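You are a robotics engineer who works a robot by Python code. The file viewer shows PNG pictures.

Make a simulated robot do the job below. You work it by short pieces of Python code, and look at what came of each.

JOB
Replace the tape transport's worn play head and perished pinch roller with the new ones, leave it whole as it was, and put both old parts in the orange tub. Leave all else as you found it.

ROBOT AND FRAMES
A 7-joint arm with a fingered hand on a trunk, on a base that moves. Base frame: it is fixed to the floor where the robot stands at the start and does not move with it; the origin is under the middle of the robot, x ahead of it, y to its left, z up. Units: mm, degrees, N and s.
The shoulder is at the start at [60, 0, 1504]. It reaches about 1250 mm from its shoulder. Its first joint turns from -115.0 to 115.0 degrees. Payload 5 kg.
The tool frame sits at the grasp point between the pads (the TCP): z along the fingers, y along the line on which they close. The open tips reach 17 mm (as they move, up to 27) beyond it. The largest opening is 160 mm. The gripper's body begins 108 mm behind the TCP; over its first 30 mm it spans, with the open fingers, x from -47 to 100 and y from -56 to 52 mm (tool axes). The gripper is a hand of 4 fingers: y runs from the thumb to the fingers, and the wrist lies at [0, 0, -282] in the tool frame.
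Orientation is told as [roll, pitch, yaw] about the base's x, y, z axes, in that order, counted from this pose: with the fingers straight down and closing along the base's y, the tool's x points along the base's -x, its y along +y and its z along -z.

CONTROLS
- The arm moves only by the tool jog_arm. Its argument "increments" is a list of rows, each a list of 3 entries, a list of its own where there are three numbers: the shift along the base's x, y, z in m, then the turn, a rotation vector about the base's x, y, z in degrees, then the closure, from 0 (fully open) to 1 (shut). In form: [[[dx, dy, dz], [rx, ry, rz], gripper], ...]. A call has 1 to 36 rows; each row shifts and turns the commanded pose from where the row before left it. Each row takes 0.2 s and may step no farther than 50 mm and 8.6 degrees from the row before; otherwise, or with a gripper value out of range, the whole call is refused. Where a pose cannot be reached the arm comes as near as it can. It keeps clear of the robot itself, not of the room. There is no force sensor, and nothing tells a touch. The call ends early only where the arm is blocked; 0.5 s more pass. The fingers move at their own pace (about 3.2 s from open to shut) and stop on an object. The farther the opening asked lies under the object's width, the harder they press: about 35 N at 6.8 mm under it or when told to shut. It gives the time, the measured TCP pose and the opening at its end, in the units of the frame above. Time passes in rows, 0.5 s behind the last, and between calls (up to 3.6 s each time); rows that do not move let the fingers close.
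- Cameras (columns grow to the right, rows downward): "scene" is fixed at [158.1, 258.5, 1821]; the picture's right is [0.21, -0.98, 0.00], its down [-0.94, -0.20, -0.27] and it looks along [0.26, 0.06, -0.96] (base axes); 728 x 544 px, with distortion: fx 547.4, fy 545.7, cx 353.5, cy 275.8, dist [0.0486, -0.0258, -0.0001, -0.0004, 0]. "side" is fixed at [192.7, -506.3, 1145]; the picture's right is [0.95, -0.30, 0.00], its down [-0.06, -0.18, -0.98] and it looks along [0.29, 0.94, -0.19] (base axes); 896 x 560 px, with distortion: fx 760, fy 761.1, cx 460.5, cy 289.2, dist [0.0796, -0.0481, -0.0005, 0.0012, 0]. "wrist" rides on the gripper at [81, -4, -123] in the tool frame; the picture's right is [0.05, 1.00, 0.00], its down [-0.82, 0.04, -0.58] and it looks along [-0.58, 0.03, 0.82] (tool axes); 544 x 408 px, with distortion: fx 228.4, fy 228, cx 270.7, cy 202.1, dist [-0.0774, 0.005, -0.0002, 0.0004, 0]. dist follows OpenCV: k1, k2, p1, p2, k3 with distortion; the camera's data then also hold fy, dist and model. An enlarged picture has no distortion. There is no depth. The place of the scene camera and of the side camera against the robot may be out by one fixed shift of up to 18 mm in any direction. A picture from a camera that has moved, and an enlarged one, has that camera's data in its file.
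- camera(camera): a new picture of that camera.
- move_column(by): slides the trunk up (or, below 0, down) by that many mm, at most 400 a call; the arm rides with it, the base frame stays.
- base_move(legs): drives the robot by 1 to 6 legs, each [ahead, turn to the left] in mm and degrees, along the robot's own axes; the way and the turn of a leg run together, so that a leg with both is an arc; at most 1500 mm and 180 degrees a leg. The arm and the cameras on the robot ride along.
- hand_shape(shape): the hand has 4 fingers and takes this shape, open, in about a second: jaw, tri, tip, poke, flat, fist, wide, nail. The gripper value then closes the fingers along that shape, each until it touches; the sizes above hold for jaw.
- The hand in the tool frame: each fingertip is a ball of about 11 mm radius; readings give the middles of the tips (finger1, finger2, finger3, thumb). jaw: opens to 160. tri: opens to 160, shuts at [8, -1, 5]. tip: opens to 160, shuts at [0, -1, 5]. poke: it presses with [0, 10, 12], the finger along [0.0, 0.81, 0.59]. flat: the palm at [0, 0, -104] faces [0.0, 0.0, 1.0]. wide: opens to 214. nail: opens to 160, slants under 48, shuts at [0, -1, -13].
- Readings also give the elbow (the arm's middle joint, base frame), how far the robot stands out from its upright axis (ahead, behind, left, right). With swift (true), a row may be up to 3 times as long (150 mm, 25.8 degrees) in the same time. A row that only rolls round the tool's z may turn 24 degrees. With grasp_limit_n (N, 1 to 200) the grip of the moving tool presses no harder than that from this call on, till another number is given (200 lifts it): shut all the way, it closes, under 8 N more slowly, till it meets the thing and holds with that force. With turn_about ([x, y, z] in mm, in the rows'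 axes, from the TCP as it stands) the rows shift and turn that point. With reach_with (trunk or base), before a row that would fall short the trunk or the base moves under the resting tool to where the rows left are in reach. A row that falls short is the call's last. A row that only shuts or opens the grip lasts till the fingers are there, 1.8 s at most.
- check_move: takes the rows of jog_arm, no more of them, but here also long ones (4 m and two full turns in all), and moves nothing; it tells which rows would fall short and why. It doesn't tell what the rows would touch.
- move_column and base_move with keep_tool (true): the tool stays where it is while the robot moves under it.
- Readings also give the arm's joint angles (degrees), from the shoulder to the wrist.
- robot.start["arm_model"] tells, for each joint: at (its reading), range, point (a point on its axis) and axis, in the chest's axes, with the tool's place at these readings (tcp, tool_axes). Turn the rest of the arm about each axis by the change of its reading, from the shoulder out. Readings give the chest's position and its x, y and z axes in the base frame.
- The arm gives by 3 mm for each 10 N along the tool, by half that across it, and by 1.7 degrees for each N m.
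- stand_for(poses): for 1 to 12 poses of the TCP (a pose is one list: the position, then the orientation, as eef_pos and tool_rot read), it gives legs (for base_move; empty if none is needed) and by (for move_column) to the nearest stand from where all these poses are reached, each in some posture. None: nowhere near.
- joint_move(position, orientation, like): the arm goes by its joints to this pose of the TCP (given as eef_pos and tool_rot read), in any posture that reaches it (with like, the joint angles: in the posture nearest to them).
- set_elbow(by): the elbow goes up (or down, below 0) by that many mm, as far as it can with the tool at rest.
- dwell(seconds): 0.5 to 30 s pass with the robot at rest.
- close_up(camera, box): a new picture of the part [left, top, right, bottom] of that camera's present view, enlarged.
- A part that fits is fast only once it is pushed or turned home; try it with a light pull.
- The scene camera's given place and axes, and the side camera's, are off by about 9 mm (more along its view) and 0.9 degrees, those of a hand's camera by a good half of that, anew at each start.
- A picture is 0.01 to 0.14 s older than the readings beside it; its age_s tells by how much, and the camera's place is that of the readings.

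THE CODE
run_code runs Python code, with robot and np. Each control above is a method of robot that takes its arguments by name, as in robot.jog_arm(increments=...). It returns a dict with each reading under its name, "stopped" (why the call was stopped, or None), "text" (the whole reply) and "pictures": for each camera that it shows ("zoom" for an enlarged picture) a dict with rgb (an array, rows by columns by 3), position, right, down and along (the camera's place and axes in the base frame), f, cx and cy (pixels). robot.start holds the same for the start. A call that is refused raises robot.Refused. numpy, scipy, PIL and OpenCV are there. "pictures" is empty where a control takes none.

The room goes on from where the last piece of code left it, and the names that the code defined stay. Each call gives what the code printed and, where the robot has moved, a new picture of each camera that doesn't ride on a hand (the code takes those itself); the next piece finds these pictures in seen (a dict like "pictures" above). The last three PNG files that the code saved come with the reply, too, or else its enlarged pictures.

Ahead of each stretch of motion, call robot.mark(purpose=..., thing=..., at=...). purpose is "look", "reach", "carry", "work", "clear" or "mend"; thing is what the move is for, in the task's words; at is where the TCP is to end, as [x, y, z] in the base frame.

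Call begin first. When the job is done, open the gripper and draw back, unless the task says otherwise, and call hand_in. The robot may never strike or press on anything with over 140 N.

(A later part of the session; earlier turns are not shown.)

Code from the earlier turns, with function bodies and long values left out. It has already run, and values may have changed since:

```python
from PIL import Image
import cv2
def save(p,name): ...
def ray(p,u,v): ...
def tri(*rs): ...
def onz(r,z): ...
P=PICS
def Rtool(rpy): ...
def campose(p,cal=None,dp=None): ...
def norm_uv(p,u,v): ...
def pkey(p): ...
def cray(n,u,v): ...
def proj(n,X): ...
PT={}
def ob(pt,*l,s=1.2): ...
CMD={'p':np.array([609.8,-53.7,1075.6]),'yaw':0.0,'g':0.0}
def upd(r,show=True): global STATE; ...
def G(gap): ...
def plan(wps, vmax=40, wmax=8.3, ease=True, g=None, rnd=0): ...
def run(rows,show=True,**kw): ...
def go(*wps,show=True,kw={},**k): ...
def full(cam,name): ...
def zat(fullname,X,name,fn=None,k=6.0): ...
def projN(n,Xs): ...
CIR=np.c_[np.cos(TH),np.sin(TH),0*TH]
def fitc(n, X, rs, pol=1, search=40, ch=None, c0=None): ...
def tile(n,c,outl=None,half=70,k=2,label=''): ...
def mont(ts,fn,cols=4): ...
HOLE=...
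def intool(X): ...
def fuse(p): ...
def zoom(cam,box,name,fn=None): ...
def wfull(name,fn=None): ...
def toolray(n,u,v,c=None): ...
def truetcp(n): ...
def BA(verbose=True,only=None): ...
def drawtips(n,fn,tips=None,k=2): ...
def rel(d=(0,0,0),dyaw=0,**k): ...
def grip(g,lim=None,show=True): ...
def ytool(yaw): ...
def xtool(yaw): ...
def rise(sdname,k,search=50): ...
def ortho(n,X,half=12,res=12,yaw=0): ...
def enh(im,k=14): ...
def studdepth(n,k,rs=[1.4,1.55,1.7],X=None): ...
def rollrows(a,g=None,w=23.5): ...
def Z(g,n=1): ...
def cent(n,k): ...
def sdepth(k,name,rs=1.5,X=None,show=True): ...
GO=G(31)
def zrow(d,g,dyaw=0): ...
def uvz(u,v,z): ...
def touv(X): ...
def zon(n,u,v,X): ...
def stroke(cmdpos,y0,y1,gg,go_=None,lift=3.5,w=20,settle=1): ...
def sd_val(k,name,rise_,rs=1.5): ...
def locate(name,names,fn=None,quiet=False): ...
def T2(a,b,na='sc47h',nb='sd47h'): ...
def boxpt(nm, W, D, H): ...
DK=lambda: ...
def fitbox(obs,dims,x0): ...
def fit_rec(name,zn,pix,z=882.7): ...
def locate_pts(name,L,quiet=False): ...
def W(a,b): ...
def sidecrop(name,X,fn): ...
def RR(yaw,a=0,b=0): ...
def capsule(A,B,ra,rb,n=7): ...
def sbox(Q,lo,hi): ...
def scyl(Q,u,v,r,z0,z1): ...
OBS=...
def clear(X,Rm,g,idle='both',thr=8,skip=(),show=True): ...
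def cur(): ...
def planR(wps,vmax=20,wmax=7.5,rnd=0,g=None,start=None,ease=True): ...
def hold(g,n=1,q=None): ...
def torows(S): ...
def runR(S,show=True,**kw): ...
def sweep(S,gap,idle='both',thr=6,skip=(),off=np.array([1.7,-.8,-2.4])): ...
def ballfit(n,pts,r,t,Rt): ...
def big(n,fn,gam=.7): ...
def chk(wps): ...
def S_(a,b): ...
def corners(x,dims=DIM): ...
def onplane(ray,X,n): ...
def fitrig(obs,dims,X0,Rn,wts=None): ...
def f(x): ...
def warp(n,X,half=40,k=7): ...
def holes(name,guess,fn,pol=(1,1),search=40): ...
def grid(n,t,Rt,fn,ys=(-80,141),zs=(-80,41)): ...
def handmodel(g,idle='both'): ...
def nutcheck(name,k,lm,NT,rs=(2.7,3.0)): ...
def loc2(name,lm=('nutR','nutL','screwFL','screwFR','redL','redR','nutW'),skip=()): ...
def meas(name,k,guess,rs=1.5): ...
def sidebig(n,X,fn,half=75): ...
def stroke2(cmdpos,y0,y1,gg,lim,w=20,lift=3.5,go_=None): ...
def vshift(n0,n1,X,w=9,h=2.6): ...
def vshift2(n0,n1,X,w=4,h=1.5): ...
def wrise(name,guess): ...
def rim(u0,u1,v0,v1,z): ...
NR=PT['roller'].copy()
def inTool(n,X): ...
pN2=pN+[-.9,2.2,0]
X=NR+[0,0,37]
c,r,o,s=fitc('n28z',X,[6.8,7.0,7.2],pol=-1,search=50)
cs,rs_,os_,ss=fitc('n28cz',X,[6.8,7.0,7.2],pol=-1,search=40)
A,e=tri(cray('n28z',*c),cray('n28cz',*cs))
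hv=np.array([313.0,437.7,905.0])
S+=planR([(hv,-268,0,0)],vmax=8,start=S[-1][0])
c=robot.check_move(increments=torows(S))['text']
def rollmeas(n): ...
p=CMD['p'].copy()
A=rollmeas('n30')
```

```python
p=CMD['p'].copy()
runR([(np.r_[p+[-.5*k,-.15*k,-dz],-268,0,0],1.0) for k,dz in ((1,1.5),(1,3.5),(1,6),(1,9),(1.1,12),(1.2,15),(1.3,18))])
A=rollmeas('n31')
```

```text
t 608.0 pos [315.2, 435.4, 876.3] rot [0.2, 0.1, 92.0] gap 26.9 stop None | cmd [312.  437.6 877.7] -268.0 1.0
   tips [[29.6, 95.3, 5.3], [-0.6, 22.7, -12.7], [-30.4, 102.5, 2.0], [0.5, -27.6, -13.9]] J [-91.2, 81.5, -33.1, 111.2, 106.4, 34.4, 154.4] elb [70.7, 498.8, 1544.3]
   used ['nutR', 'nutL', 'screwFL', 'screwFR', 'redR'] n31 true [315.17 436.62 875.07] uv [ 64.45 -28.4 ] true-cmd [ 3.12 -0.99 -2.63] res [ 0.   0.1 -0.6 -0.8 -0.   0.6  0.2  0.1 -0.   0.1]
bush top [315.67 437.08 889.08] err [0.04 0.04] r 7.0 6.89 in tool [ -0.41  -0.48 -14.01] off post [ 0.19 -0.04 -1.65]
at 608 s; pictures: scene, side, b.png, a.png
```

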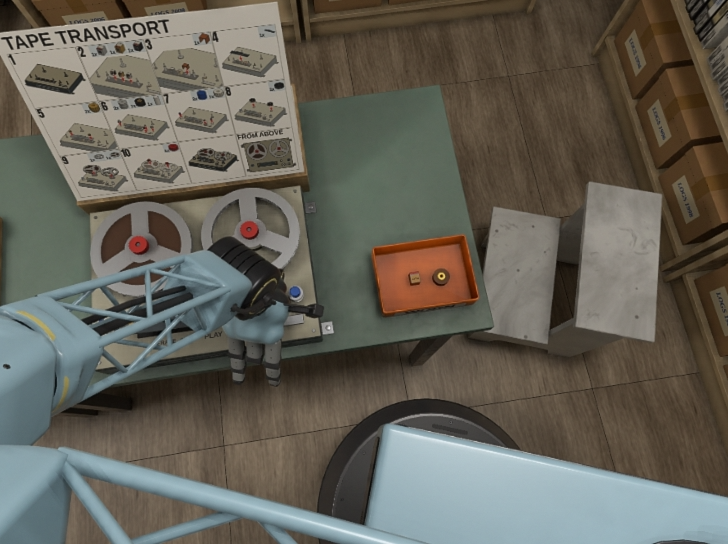

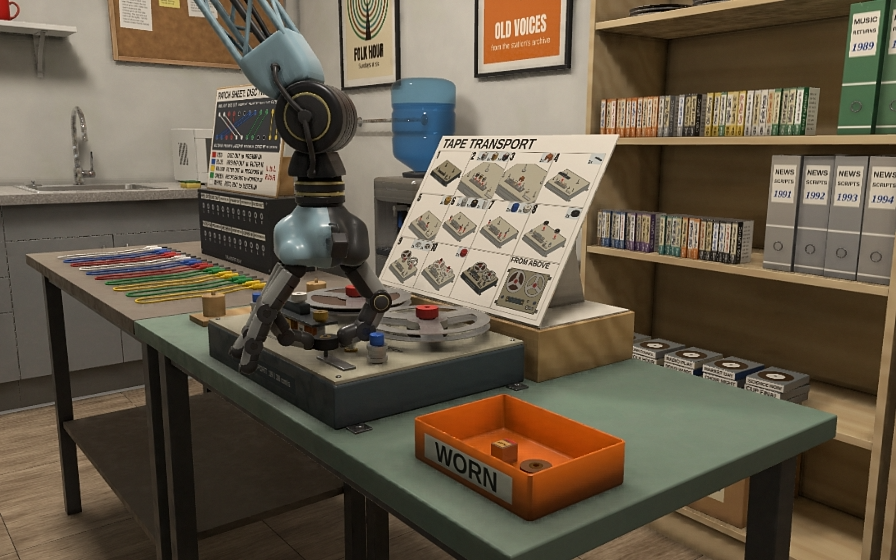

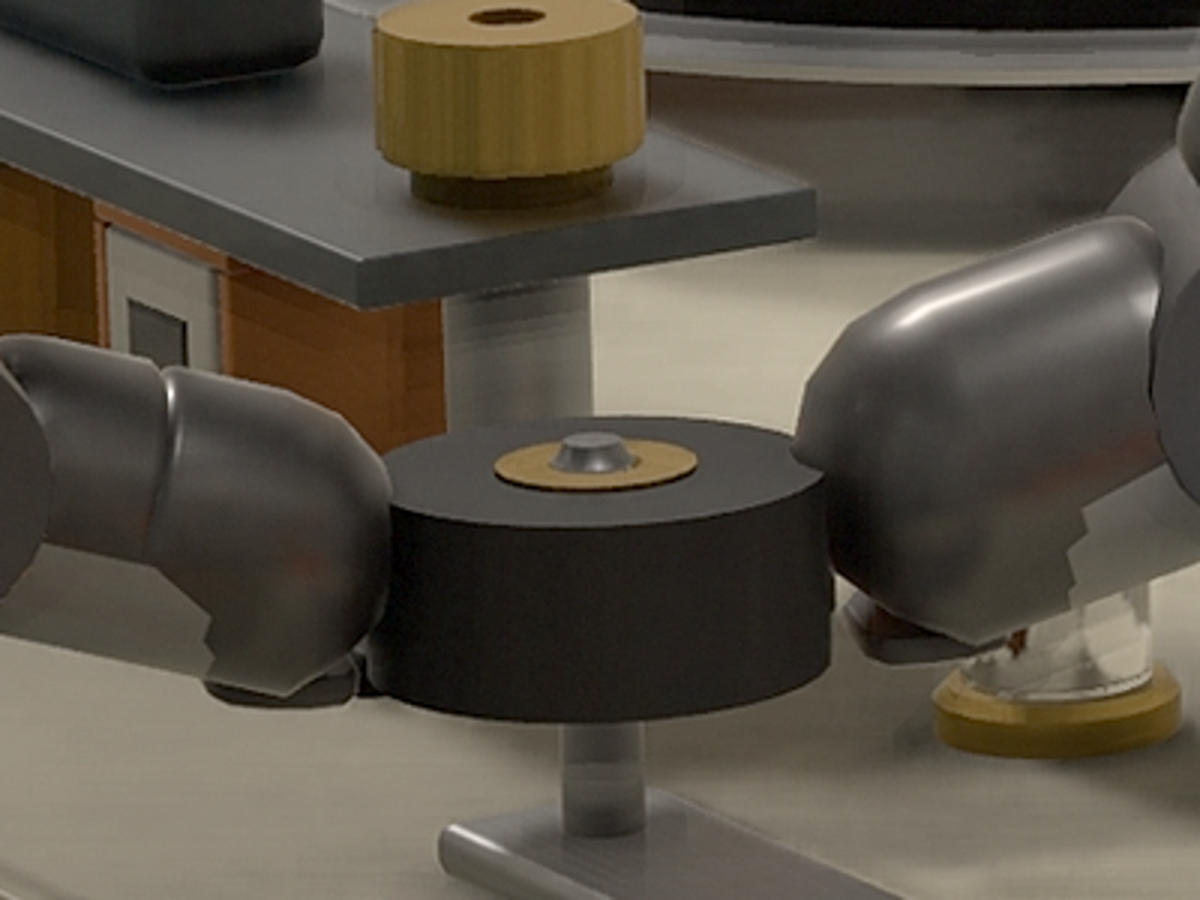

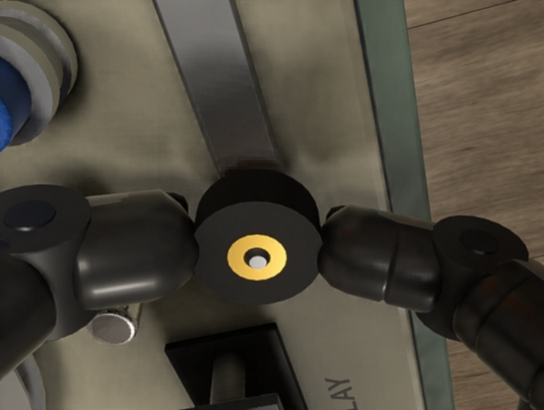

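```python
p=CMD['p'].copy()
runR([(np.r_[p+[-.2*k,0,-dz],-268,0,0],1.0) for k,dz in ((.5,3),(1,6),(1,8.6),(1,10.5),(1,11.8))])
A=rollmeas('n32')
# old roller's seated bush height, by the same side camera
cs,rs_,os_,ss=fitc('n19cz',np.r_[PT['nutW'][:2],878.1],[6.8,7.0],pol=-1,search=20); print('old',zon('n19cz',*cs,np.r_[PT['nutW'][:2],878.1]),rs_,ss)
cs,rs_,os_,ss=fitc('n32cz',np.r_[PT['nutW'][:2],878.1],[6.8,7.0],pol=-1,search=20); print('new',zon('n32cz',*cs,np.r_[PT['nutW'][:2],878.1]),rs_,ss)
```

```text
t 609.3 pos [312.9, 437.7, 864.2] rot [0.1, 0.1, 92.0] gap 26.8 stop None | cmd [311.8 437.6 865.9] -268.0 1.0
   tips [[29.6, 95.3, 5.3], [-0.6, 22.7, -12.7], [-30.4, 102.5, 2.0], [0.5, -27.6, -13.9]] J [-91.2, 82.4, -32.9, 110.5, 107.1, 34.4, 154.3] elb [69.6, 499.0, 1533.3]
   used ['nutR', 'nutL', 'screwFL', 'screwFR', 'redR'] n32 true [314.57 436.98 863.86] uv [ 63.9  -28.83] true-cmd [ 2.72 -0.62 -2.04] res [ 0.1  0.2 -0.5 -0.9 -0.   0.3  0.1 -0.2 -0.1  0.2]
bush top [315.11 437.21 878.15] err [0.04 0.04] r 7.0 6.89 in tool [ -0.19  -0.5  -14.28] off post [ -0.38   0.08 -12.58]
old [315.26959167 437.15131705 878.04855592] 6.963596786361046 0.4559805528563406
new [315.06480667 437.17793627 878.16555898] 6.887578057293014 0.781012397085696
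at 609 s; pictures: scene, side, b.png, a.png
```

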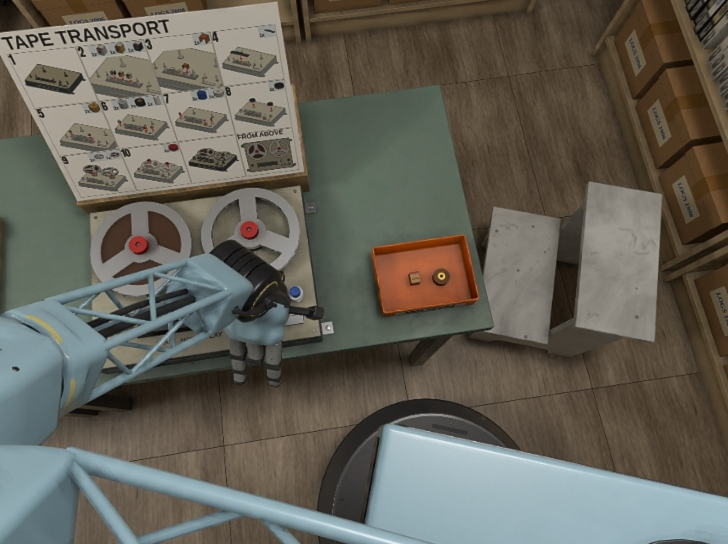

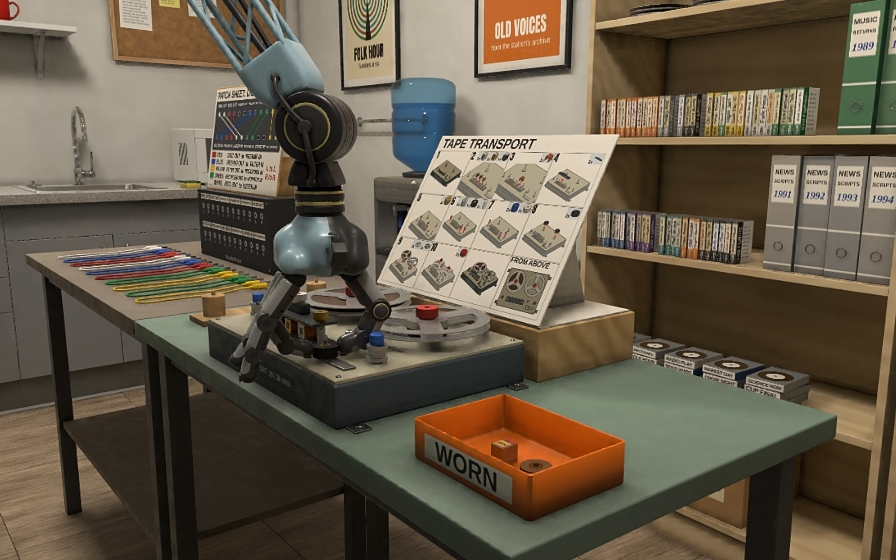

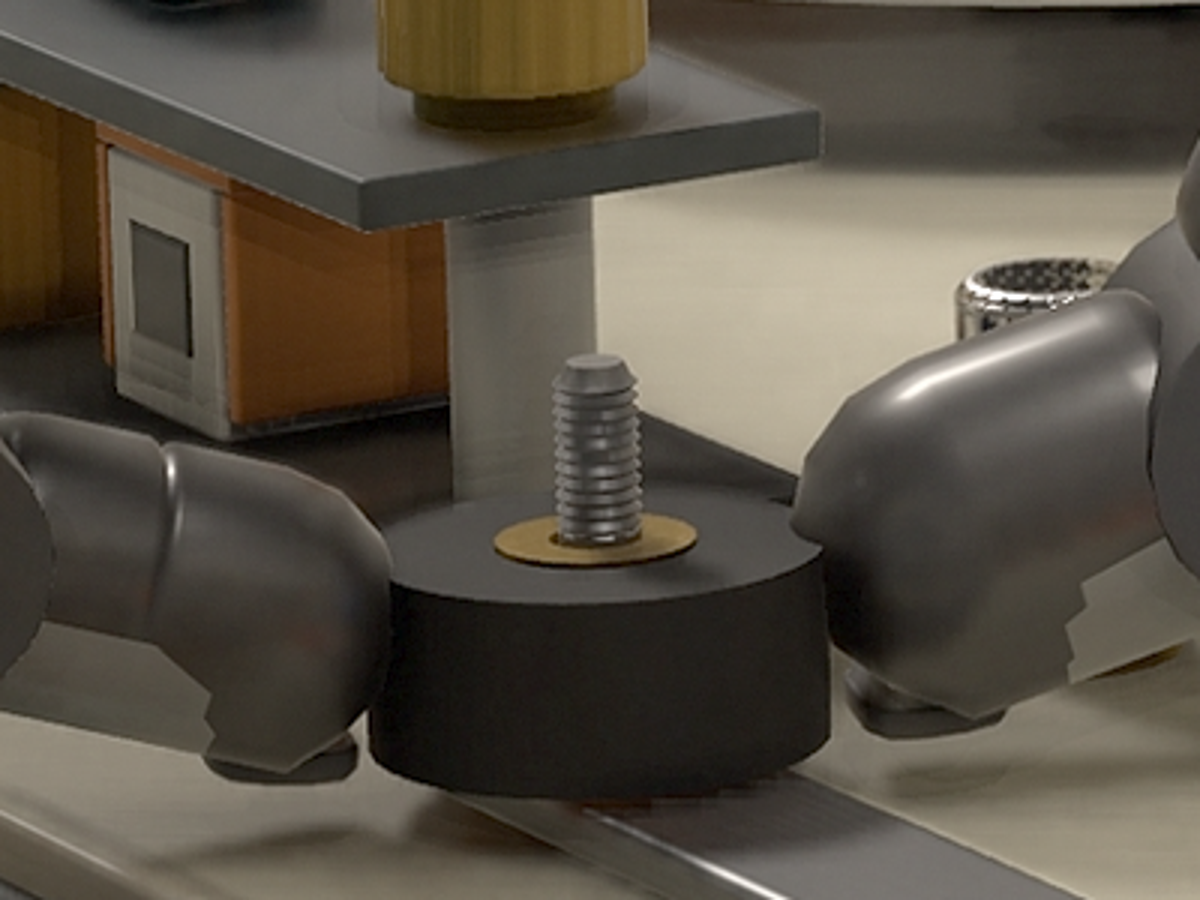

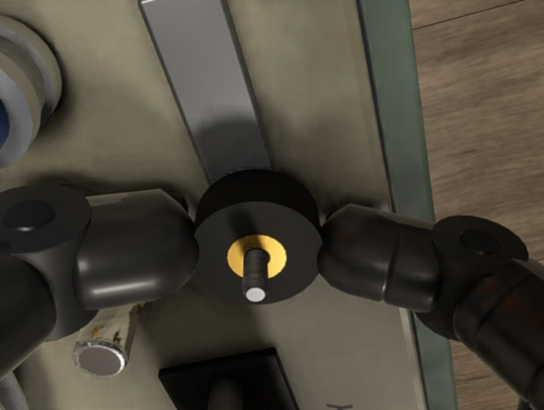

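```python
robot.mark(purpose='clear',thing='new pinch roller',at=[314.0,437.5,950.0])
p=CMD['p'].copy()
S=hold(G(39),1)+planR([(np.r_[p[:2],915],-268,0,0),(np.r_[p[:2]+[-3,22],955],-264,0,0)],vmax=16,rnd=10,g=G(39))
OBS['newroller']=('c',64,-28,16.2,862,878)
sweep(S,39,thr=8,skip=('newroller','studW','deck'),off=np.array([2.7,-.6,-2.0]))
runR(S,grasp_limit_n=15)
upd(robot.hand_shape(shape='tip')); CMD['g']=0.0
# white nut on the bar
Xn=uvz(-61.7,0,920.2)
full('side','n33S'); zat('n33S',Xn,'n33Sz'); wfull('n33'); print(proj('n33',Xn))
robot.mark(purpose='reach',thing='white pinch roller nut',at=[float(round(x,1)) for x in Xn+[0,0,3.5]])
S=planR([(np.r_[Xn[:2]-[2.8,.3],958],-246,0,0),(np.r_[Xn[:2]-[2.8,.3],948],-245,0,0)],vmax=11,rnd=8,g=GO)
c=robot.check_move(increments=torows(S))['text']; print(len(S),c[:60]); assert c.startswith('every')
runR(S)
def nutmeas(n,X):
    t,Rt=loc2(n,skip=('nutW',))
    zat(n,X,n+'z'); c,r,o,s=fitc(n+'z',X,HOLE['nutW'],search=40)
    sidecrop(n+'c',X-[0,0,10],'b.png')
    cs,rs_,os_,ss=fitc(n+'cz',X,HOLE['nutW'],search=25); A,e=tri(cray(n+'z',*c),cray(n+'cz',*cs))
    print('nut top',A.round(2),'err',np.round(e,2),'r',round(r,2),round(rs_,2),'s',round(s,2),round(ss,2),'in tool',inTool(n+'z',A).round(2),'uv',np.round(touv(A),2))
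    zoom('wrist',[190,130,360,260],n+'p'); Image.fromarray(P[n+'p']['rgb']).save('a.png')
    return A
A=nutmeas('n34',Xn)
```

```text
9 rows [((7.7, 0), ('thumb', 'capstan'))]
t 612.5 pos [310.9, 458.5, 951.7] rot [0.4, 0.2, 95.9] gap 38.3 stop None | cmd [308.8 459.6 955. ] -264.0 0.756
   tips [[30.2, 122.0, -11.5], [0.0, 30.6, -12.0], [-29.8, 124.9, -14.7], [-0.2, -33.7, -14.5]] J [-94.2, 73.3, -37.0, 115.2, 96.0, 35.7, 158.8] elb [47.3, 488.3, 1610.8]
t 613.4 pos [310.6, 458.1, 951.4] rot [0.4, 0.2, 95.9] gap 158.9 stop None | cmd [308.8 459.6 955. ] -264.0 0.756
   tips [[30.2, 122.0, -11.5], [0.0, 89.9, 5.9], [-29.8, 124.9, -14.7], [0.2, -88.9, 4.7]] J [-94.2, 73.4, -37.0, 115.1, 96.0, 35.7, 158.8] elb [47.3, 488.3, 1610.8]
[266.61249622 271.99483388]
13 every row is in reach
fingertips at the last pose, as now be
t 616.5 pos [297.2, 561.8, 945.1] rot [0.5, 0.2, 114.8] gap 31.6 stop None | cmd [294.9 564.4 948. ] -245.0 0.806
   tips [[29.7, 121.1, -10.9], [-0.2, 22.5, 6.7], [-29.9, 120.9, -12.7], [-0.2, -29.3, 4.6]] J [-97.6, 76.3, -38.6, 102.0, 82.4, 37.8, 161.6] elb [17.3, 491.9, 1589.7]
   used ['nutR', 'nutL'] n34 true [298.09 563.45 945.27] uv [-60.36  -0.06] true-cmd [ 3.21 -0.98 -2.73] res [ 0.   0.2 -0.3 -0.1]
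nut top [297.58 564.04 920.69] err [0.04 0.04] r 3.37 3.22 s 1.34 1.56 in tool [-0.84  0.03 24.57] uv [-61.08  -0.33 920.69]
at 617 s; pictures: scene, side, b.png, a.png
```

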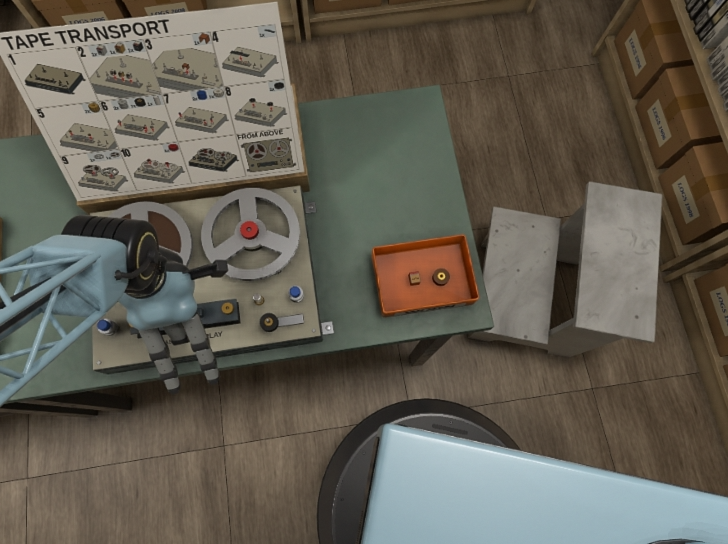

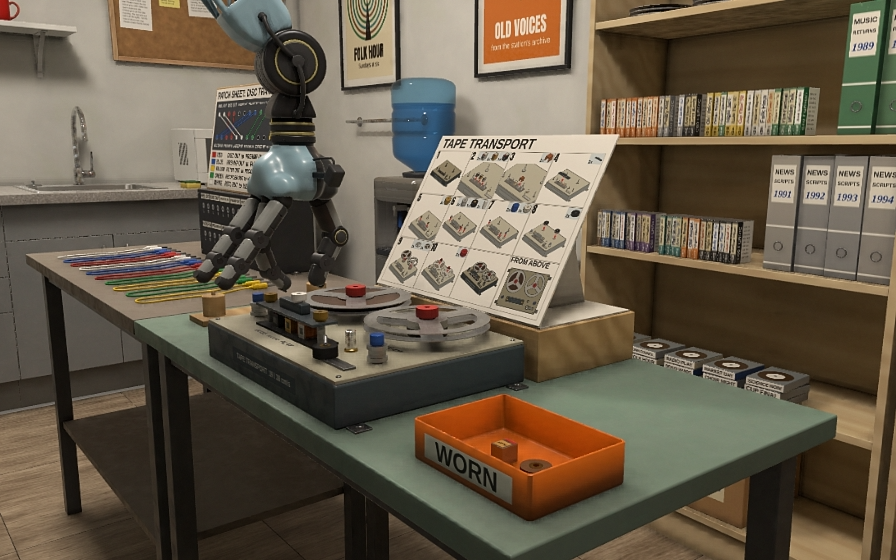

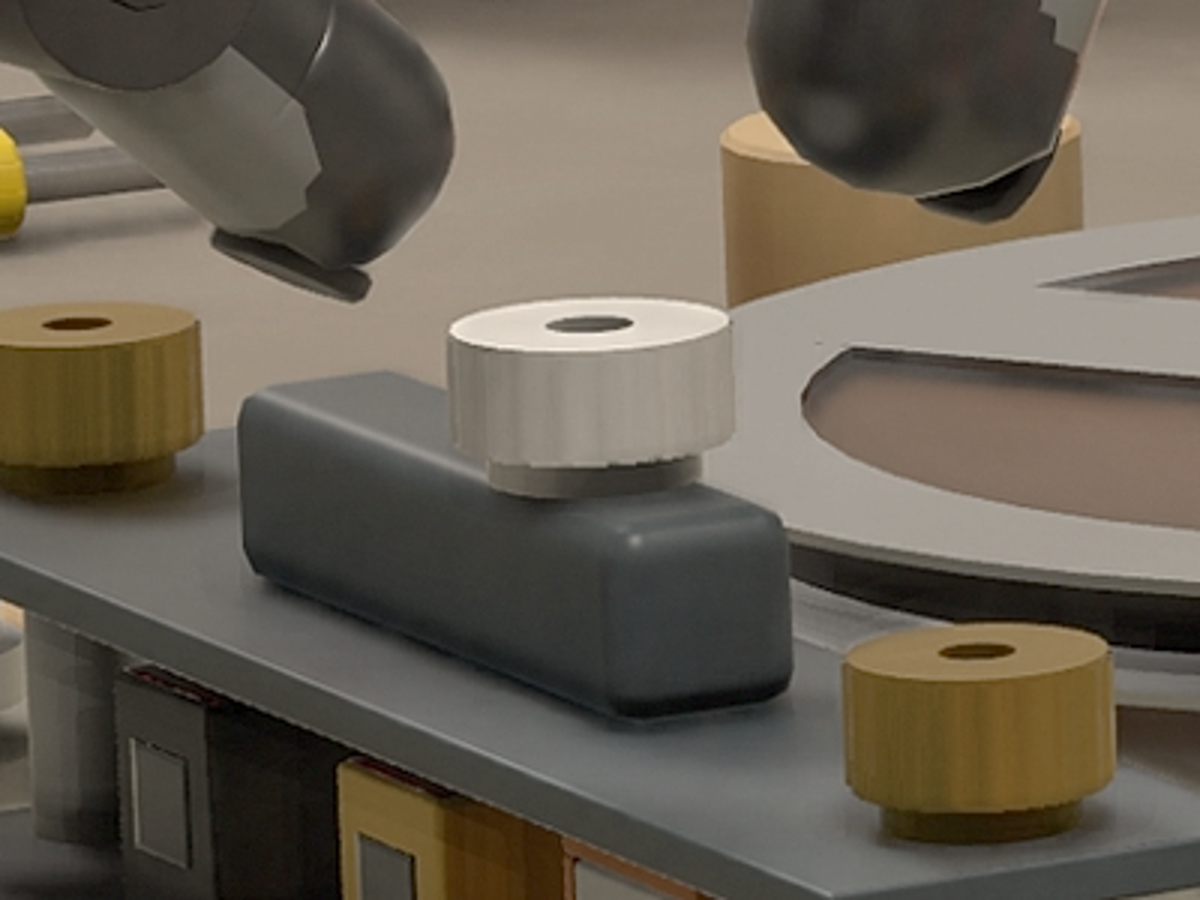

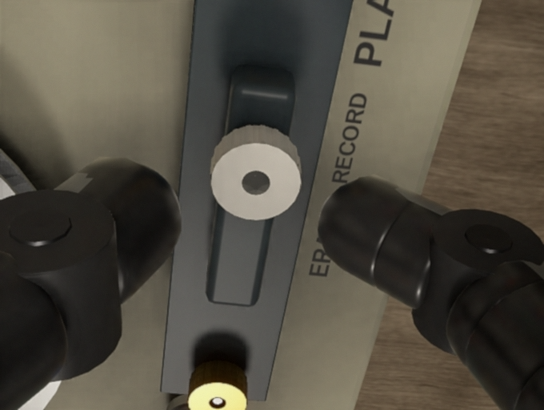

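```python
p=CMD['p']+[-1.5,.2,0]; p[2]-=21.4
S=planR([(np.r_[p[:2],CMD['p'][2]-3],-245,0,0),(p,-245,0,0)],vmax=7)
runR(S+hold(GO,1,S[-1][0])+hold(G(15),1,S[-1][0]),grasp_limit_n=12)
A=nutmeas('n35',A)
```

```text
t 619.0 pos [294.5, 562.2, 924.7] rot [0.3, 0.2, 114.8] gap 16.4 stop None | cmd [293.4 564.6 926.6] -245.0 0.906
   tips [[30.0, 118.2, -8.9], [0.4, 17.5, 5.4], [-29.9, 117.2, -9.7], [0.7, -20.6, 3.8]] J [-96.8, 77.9, -37.1, 100.7, 83.5, 36.6, 161.2] elb [23.3, 496.6, 1574.5]
   used ['nutR', 'nutL', 'screwFL'] n35 true [295.44 563.06 924.19] uv [-60.91  -2.68] true-cmd [ 2.06 -1.57 -2.41] res [ 0.3  0.2 -0.5 -0.3 -0.3 -0. ]
nut top [294.94 562.83 921.4 ] err [0.06 0.06] r 3.35 3.25 s 1.31 1.5 in tool [-0.01  0.54  2.79] uv [-60.87  -3.23 921.4 ]
at 619 s; pictures: scene, side, b.png, a.png
```

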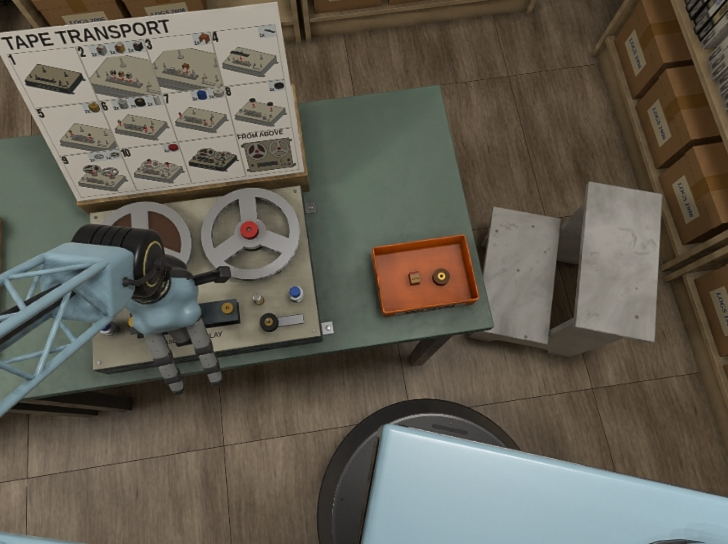

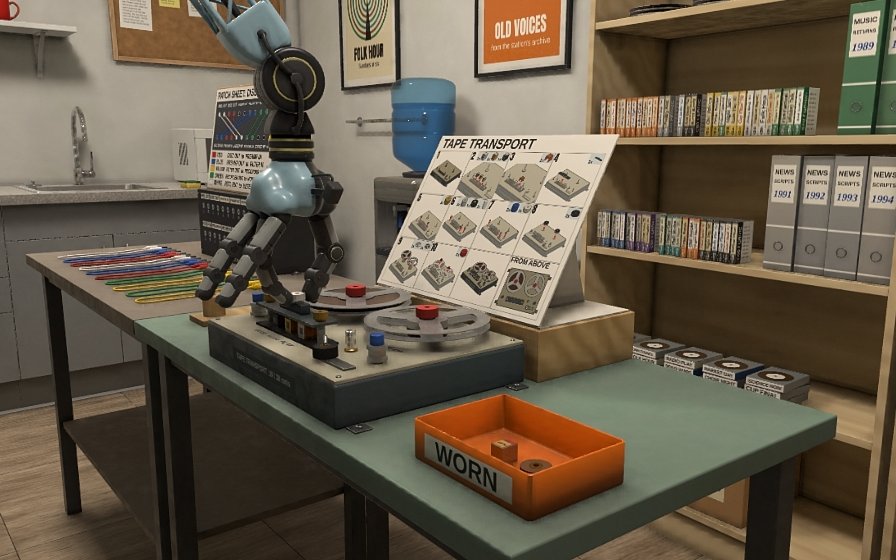

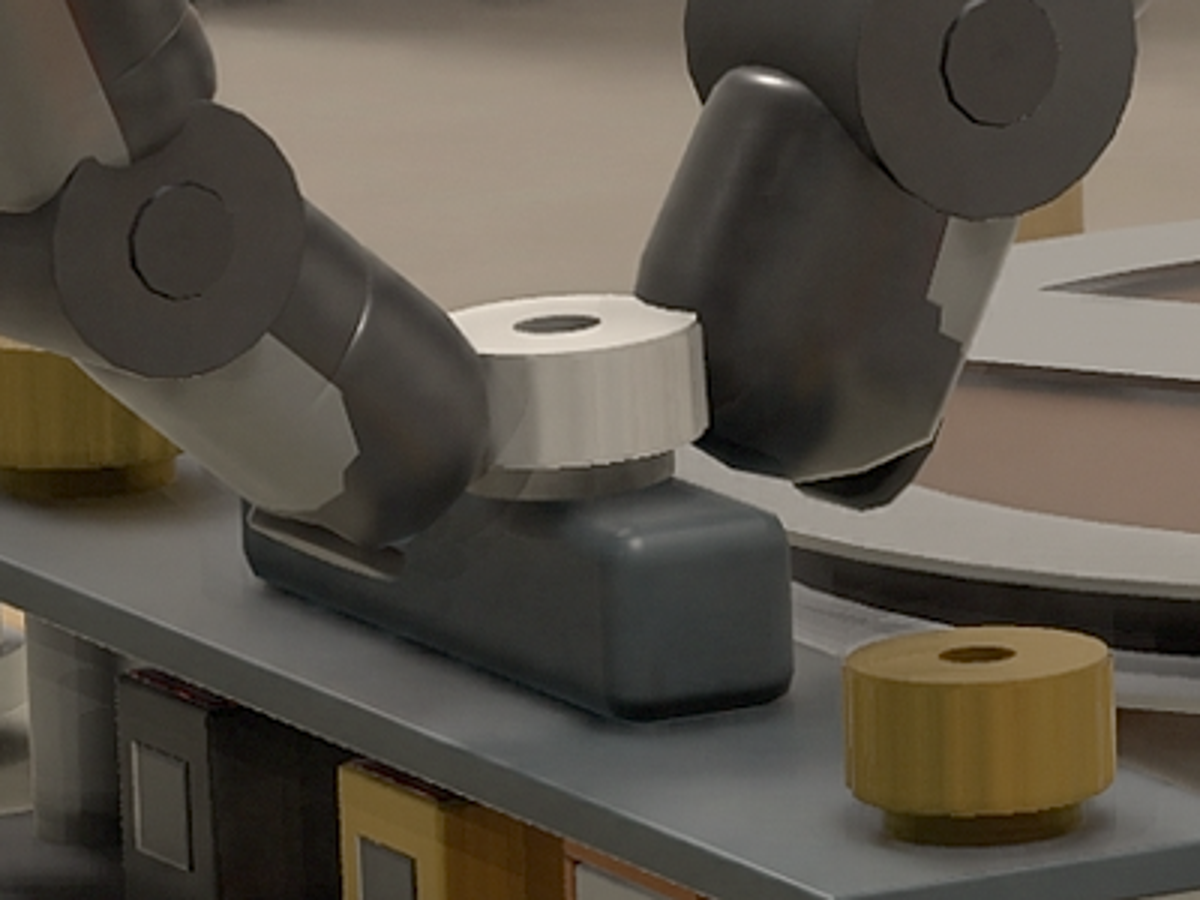

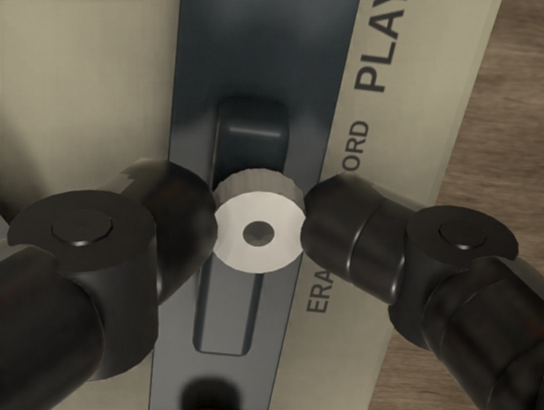

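```python
robot.mark(purpose='carry',thing='white pinch roller nut',at=[315.5,437.1,896.6])
OBS.pop('nutW',None)
hv=np.array([313.6,437.4,914.5])
S=planR([(np.r_[CMD['p'][:2],952],-238,0,0),(np.r_[hv[:2],950],-135,0,0),(np.r_[hv[:2],932],-122,0,0)],vmax=16,wmax=8.3,rnd=12)
S+=planR([(hv,-122,0,0)],vmax=7,start=S[-1][0])
sweep(S[2:],22,thr=12,skip=('studW',))
c=robot.check_move(increments=torows(S))['text']; print(len(S),c[:60]); assert c.startswith('every')
runR(S)
A=nutmeas('n36',PT['nutW']+[0,0,18.6]); print(A-PT['nutW'])
```

```text
21 rows []
23 every row is in reach
fingertips at the last pose, as now be
t 623.9 pos [316.2, 436.5, 910.7] rot [0.2, 0.0, -122.5] gap 17.5 stop None | cmd [313.6 437.4 914.5] -122.0 0.906
   tips [[30.3, 96.1, 4.3], [0.4, 17.5, 5.4], [-29.7, 95.6, 3.7], [0.7, -20.6, 3.8]] J [-92.2, 77.6, -34.7, 114.5, 103.8, 34.7, 9.7] elb [62.0, 495.9, 1580.6]
   used ['nutR'] n36 true [315.15 436.1  910.94] uv [ 64.93 -28.59] true-cmd [ 1.55 -1.3  -3.56] res [-0.   0.1]
nut top [315.96 436.   908.74] err [0.02 0.02] r 3.22 3.25 s 0.48 1.32 in tool [0.35 0.72 2.2 ] uv [ 65.3  -27.87 908.74]
[ 0.47448738 -1.1251166  18.01183291]
at 624 s; pictures: scene, side, b.png, a.png
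```

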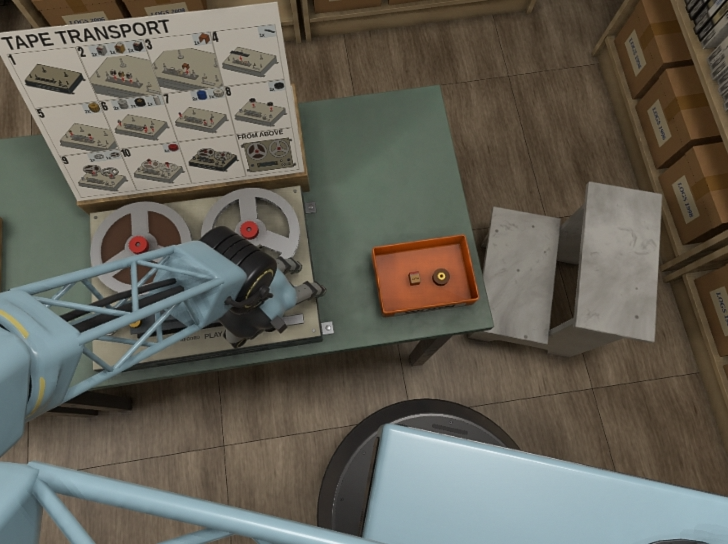

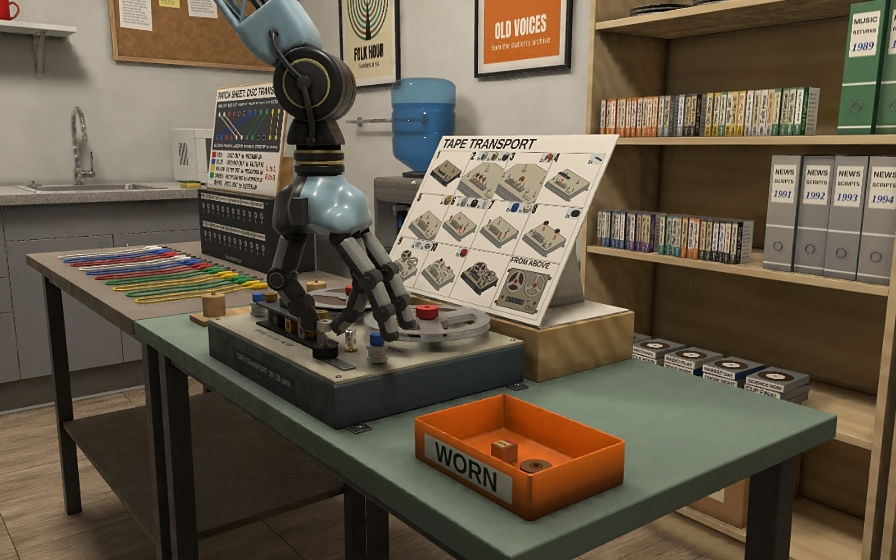

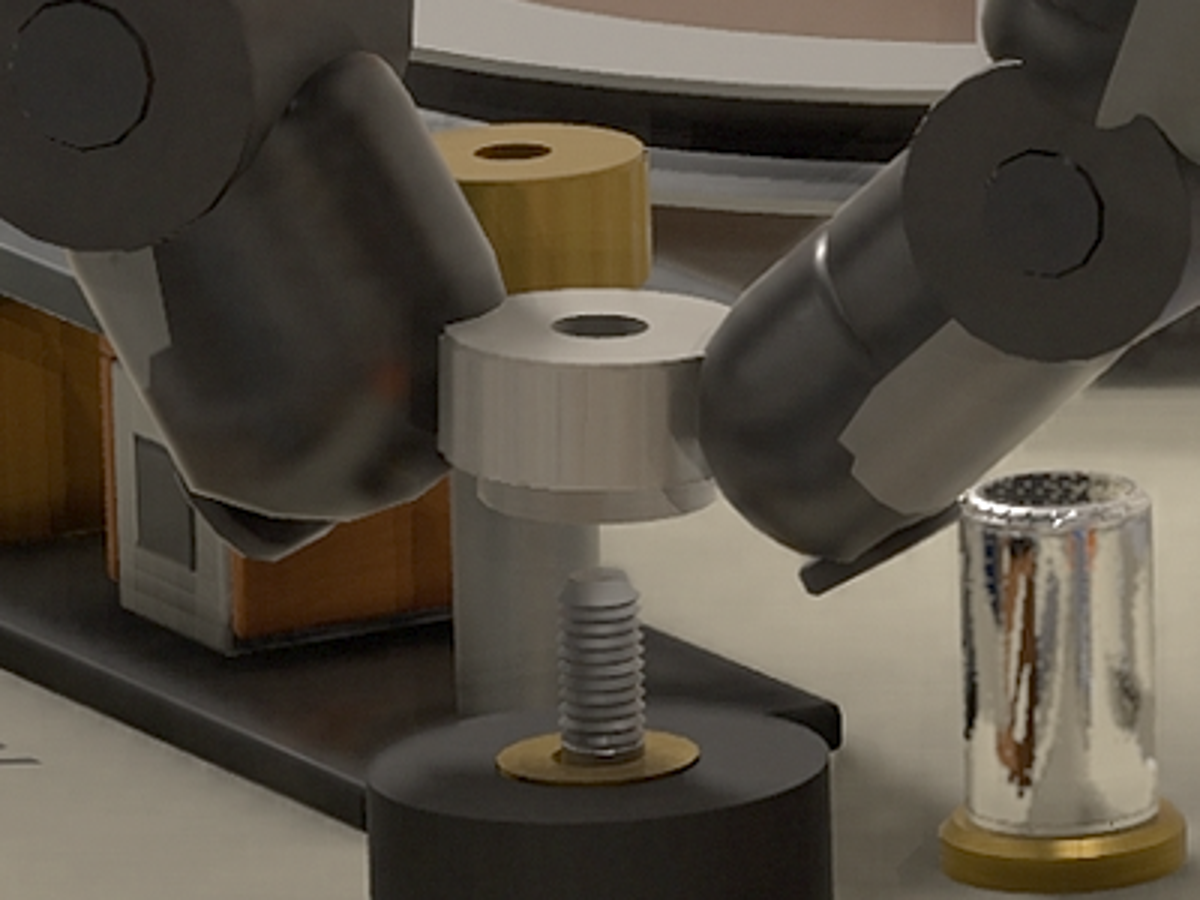

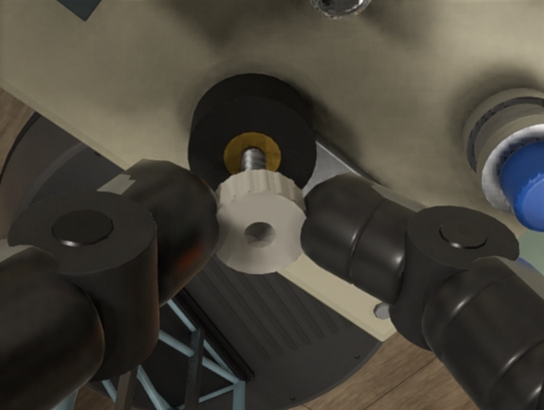

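```python
Xb=np.array([315.1,437.2,878.1])
zat('n36',Xb,'n36b'); c,r,o,s=fitc('n36b',Xb,[6.9,7.0],pol=-1,search=25,ch=[1,.3,-1]); B=onz(cray('n36b',*c),878.1); print(r,s,B,B-Xb)
cs,rs_,os_,ss=fitc('n36cz',Xb,[6.9,7.0],pol=-1,search=15); print(zon('n36cz',*cs,Xb))
t,Rt=truetcp('n36'); Xt=t+Rt@np.array([0,.54,2.79]); print('nut by n35 offset',Xt)
im=P['n36z']['rgb'].copy()
for x,y in np.r_[projN('n36z',Xt+3.35*CIR),projN('n36z',Xt+10.7*CIR)]: cv2.circle(im,(int(round(x)),int(round(y))),1,(0,255,0),-1)
im2=P['n36b']['rgb'].copy()
for x,y in o: cv2.circle(im2,(int(round(x)),int(round(y))),1,(0,255,0),-1)
Image.fromarray(np.hstack([im,im2])).resize((1632,612)).save('a.png')
```

```text
6.948037210299223 0.761625955529758 [315.09076576 437.69593231 878.1       ] [-0.00923424  0.49593231  0.        ]
[314.9518106  437.21927855 877.79207848]
nut by n35 offset [315.61927408 435.7994604  908.15476453]
at 624 s; pictures: a.png
```

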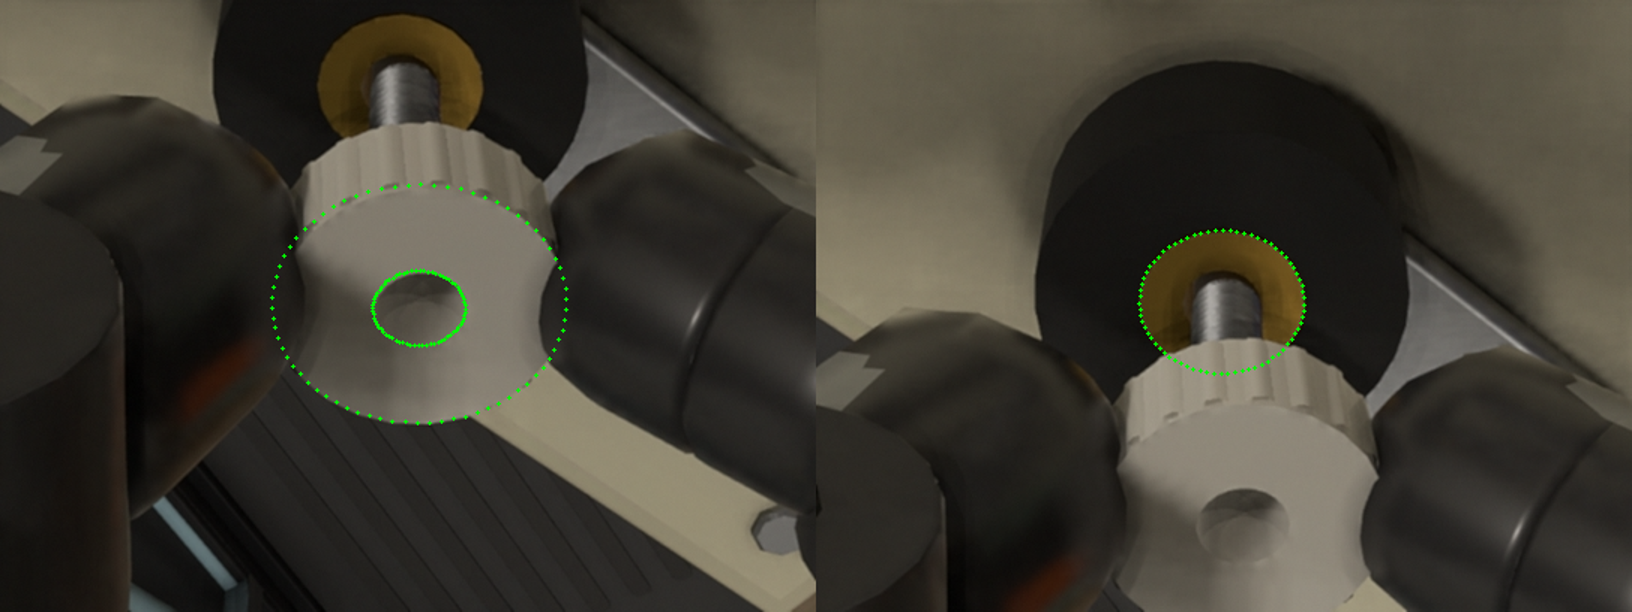

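```python
p=CMD['p'].copy(); g=CMD['g']
runR([(np.r_[p+[.1,1.2,-dz],-122,0,0],g) for dz in (2,4)])
def wcheck(n):
    t,Rt=loc2(n,skip=('nutW',))
    Xb=np.array([315.0,437.3,877.8]); zat(n,Xb,n+'b'); c,r,o,s=fitc(n+'b',Xb,[6.9,7.0],pol=-1,search=25,ch=[1,.3,-1]); B=onz(cray(n+'b',*c),877.8)
    Xt=t+Rt@np.array([0,.6,2.6]); sidecrop(n+'c',PT['nutW']+[0,0,3],'b.png')
    cs,rs_,os_,ss=fitc(n+'cz',Xt,HOLE['nutW'],search=25)
    print('bush err',(B-Xb).round(2),round(s,2),'nut top (wrist)',(Xt-PT['nutW']).round(2),'(side)',(zon(n+'cz',*cs,Xt)-PT['nutW']).round(2),round(ss,2))
    zoom('wrist',[190,130,360,260],n+'p'); Image.fromarray(P[n+'p']['rgb']).save('a.png')
wcheck('n37')
```

```text
t 624.6 pos [315.2, 436.6, 907.1] rot [0.2, 0.1, -122.4] gap 17.4 stop None | cmd [313.7 438.6 910.5] -122.0 0.906
   tips [[29.8, 94.5, 3.5], [0.4, 17.5, 5.4], [-29.7, 95.6, 3.7], [0.7, -20.6, 3.8]] J [-92.1, 77.9, -34.4, 114.1, 104.1, 34.5, 9.7] elb [60.4, 496.6, 1574.9]
   used ['nutR'] n37 true [314.71 437.08 906.99] uv [ 63.85 -28.66] true-cmd [ 1.01 -1.52 -3.51] res [-0.1  0. ]
bush err [0.03 0.26 0.  ] 0.73 nut top (wrist) [-0.26 -0.36 13.67] (side) [-0.17 -0.37 14.08] 1.28
at 625 s; pictures: scene, side, b.png, a.png
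```

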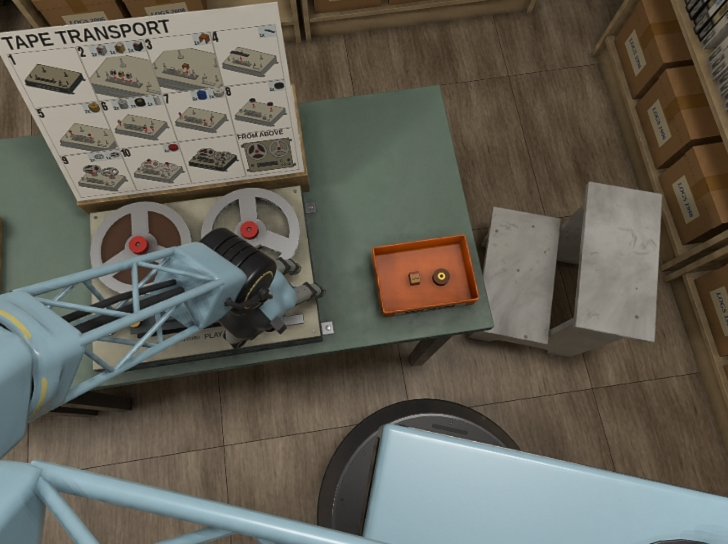

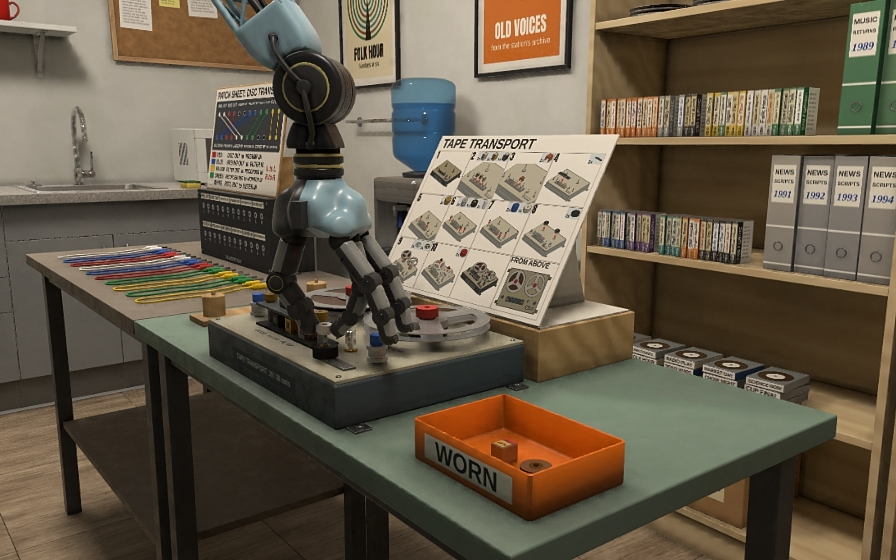

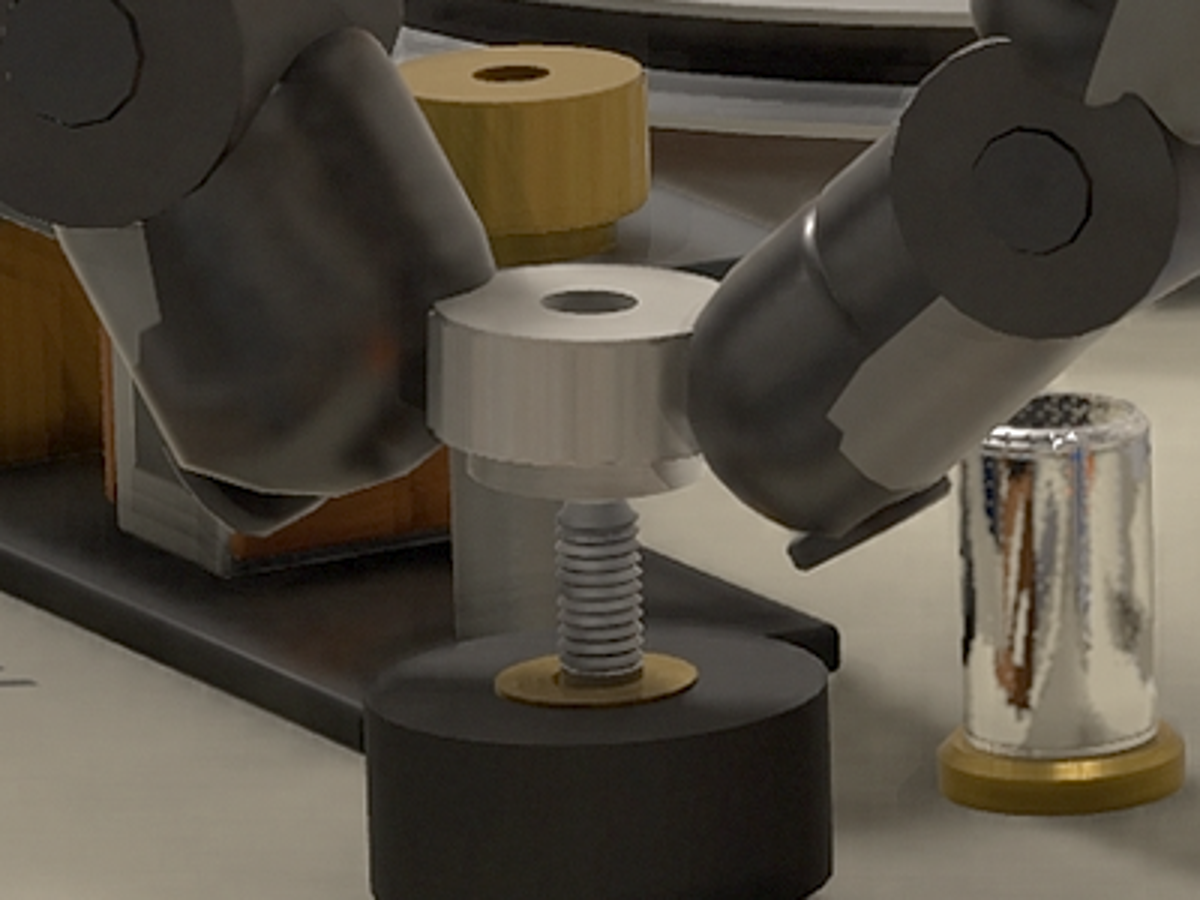

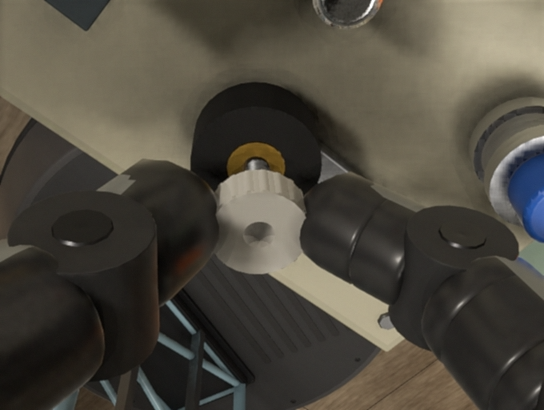

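```python
p=CMD['p'].copy()
runR([(np.r_[p+[.6,.2,-dz],-122,0,0],g) for dz in (1,3,5.5,8,10,11.5)])
wcheck('n38'); print(wrise('n38',3.0))
```

```text
t 626.3 pos [316.5, 437.0, 895.9] rot [0.3, 0.1, -122.5] gap 17.1 stop None | cmd [314.3 438.8 899. ] -122.0 0.906
   tips [[29.8, 94.5, 3.5], [0.4, 17.5, 5.4], [-29.7, 95.6, 3.7], [0.7, -20.6, 3.8]] J [-92.2, 79.0, -34.5, 113.4, 104.8, 34.8, 9.7] elb [62.4, 496.3, 1564.8]
   used ['nutR', 'screwFR'] n38 true [315.21 437.25 896.34] uv [ 63.87 -28.13] true-cmd [ 0.91 -1.55 -2.66] res [-0.2  0.2  0.2 -0.1]
bush err [-2.85 -0.01  0.  ] 0.24 nut top (wrist) [ 0.25 -0.2   3.02] (side) [ 0.05 -0.18  3.11] 1.22
(2.96, 0.93)
at 626 s; pictures: scene, side, b.png, a.png
```

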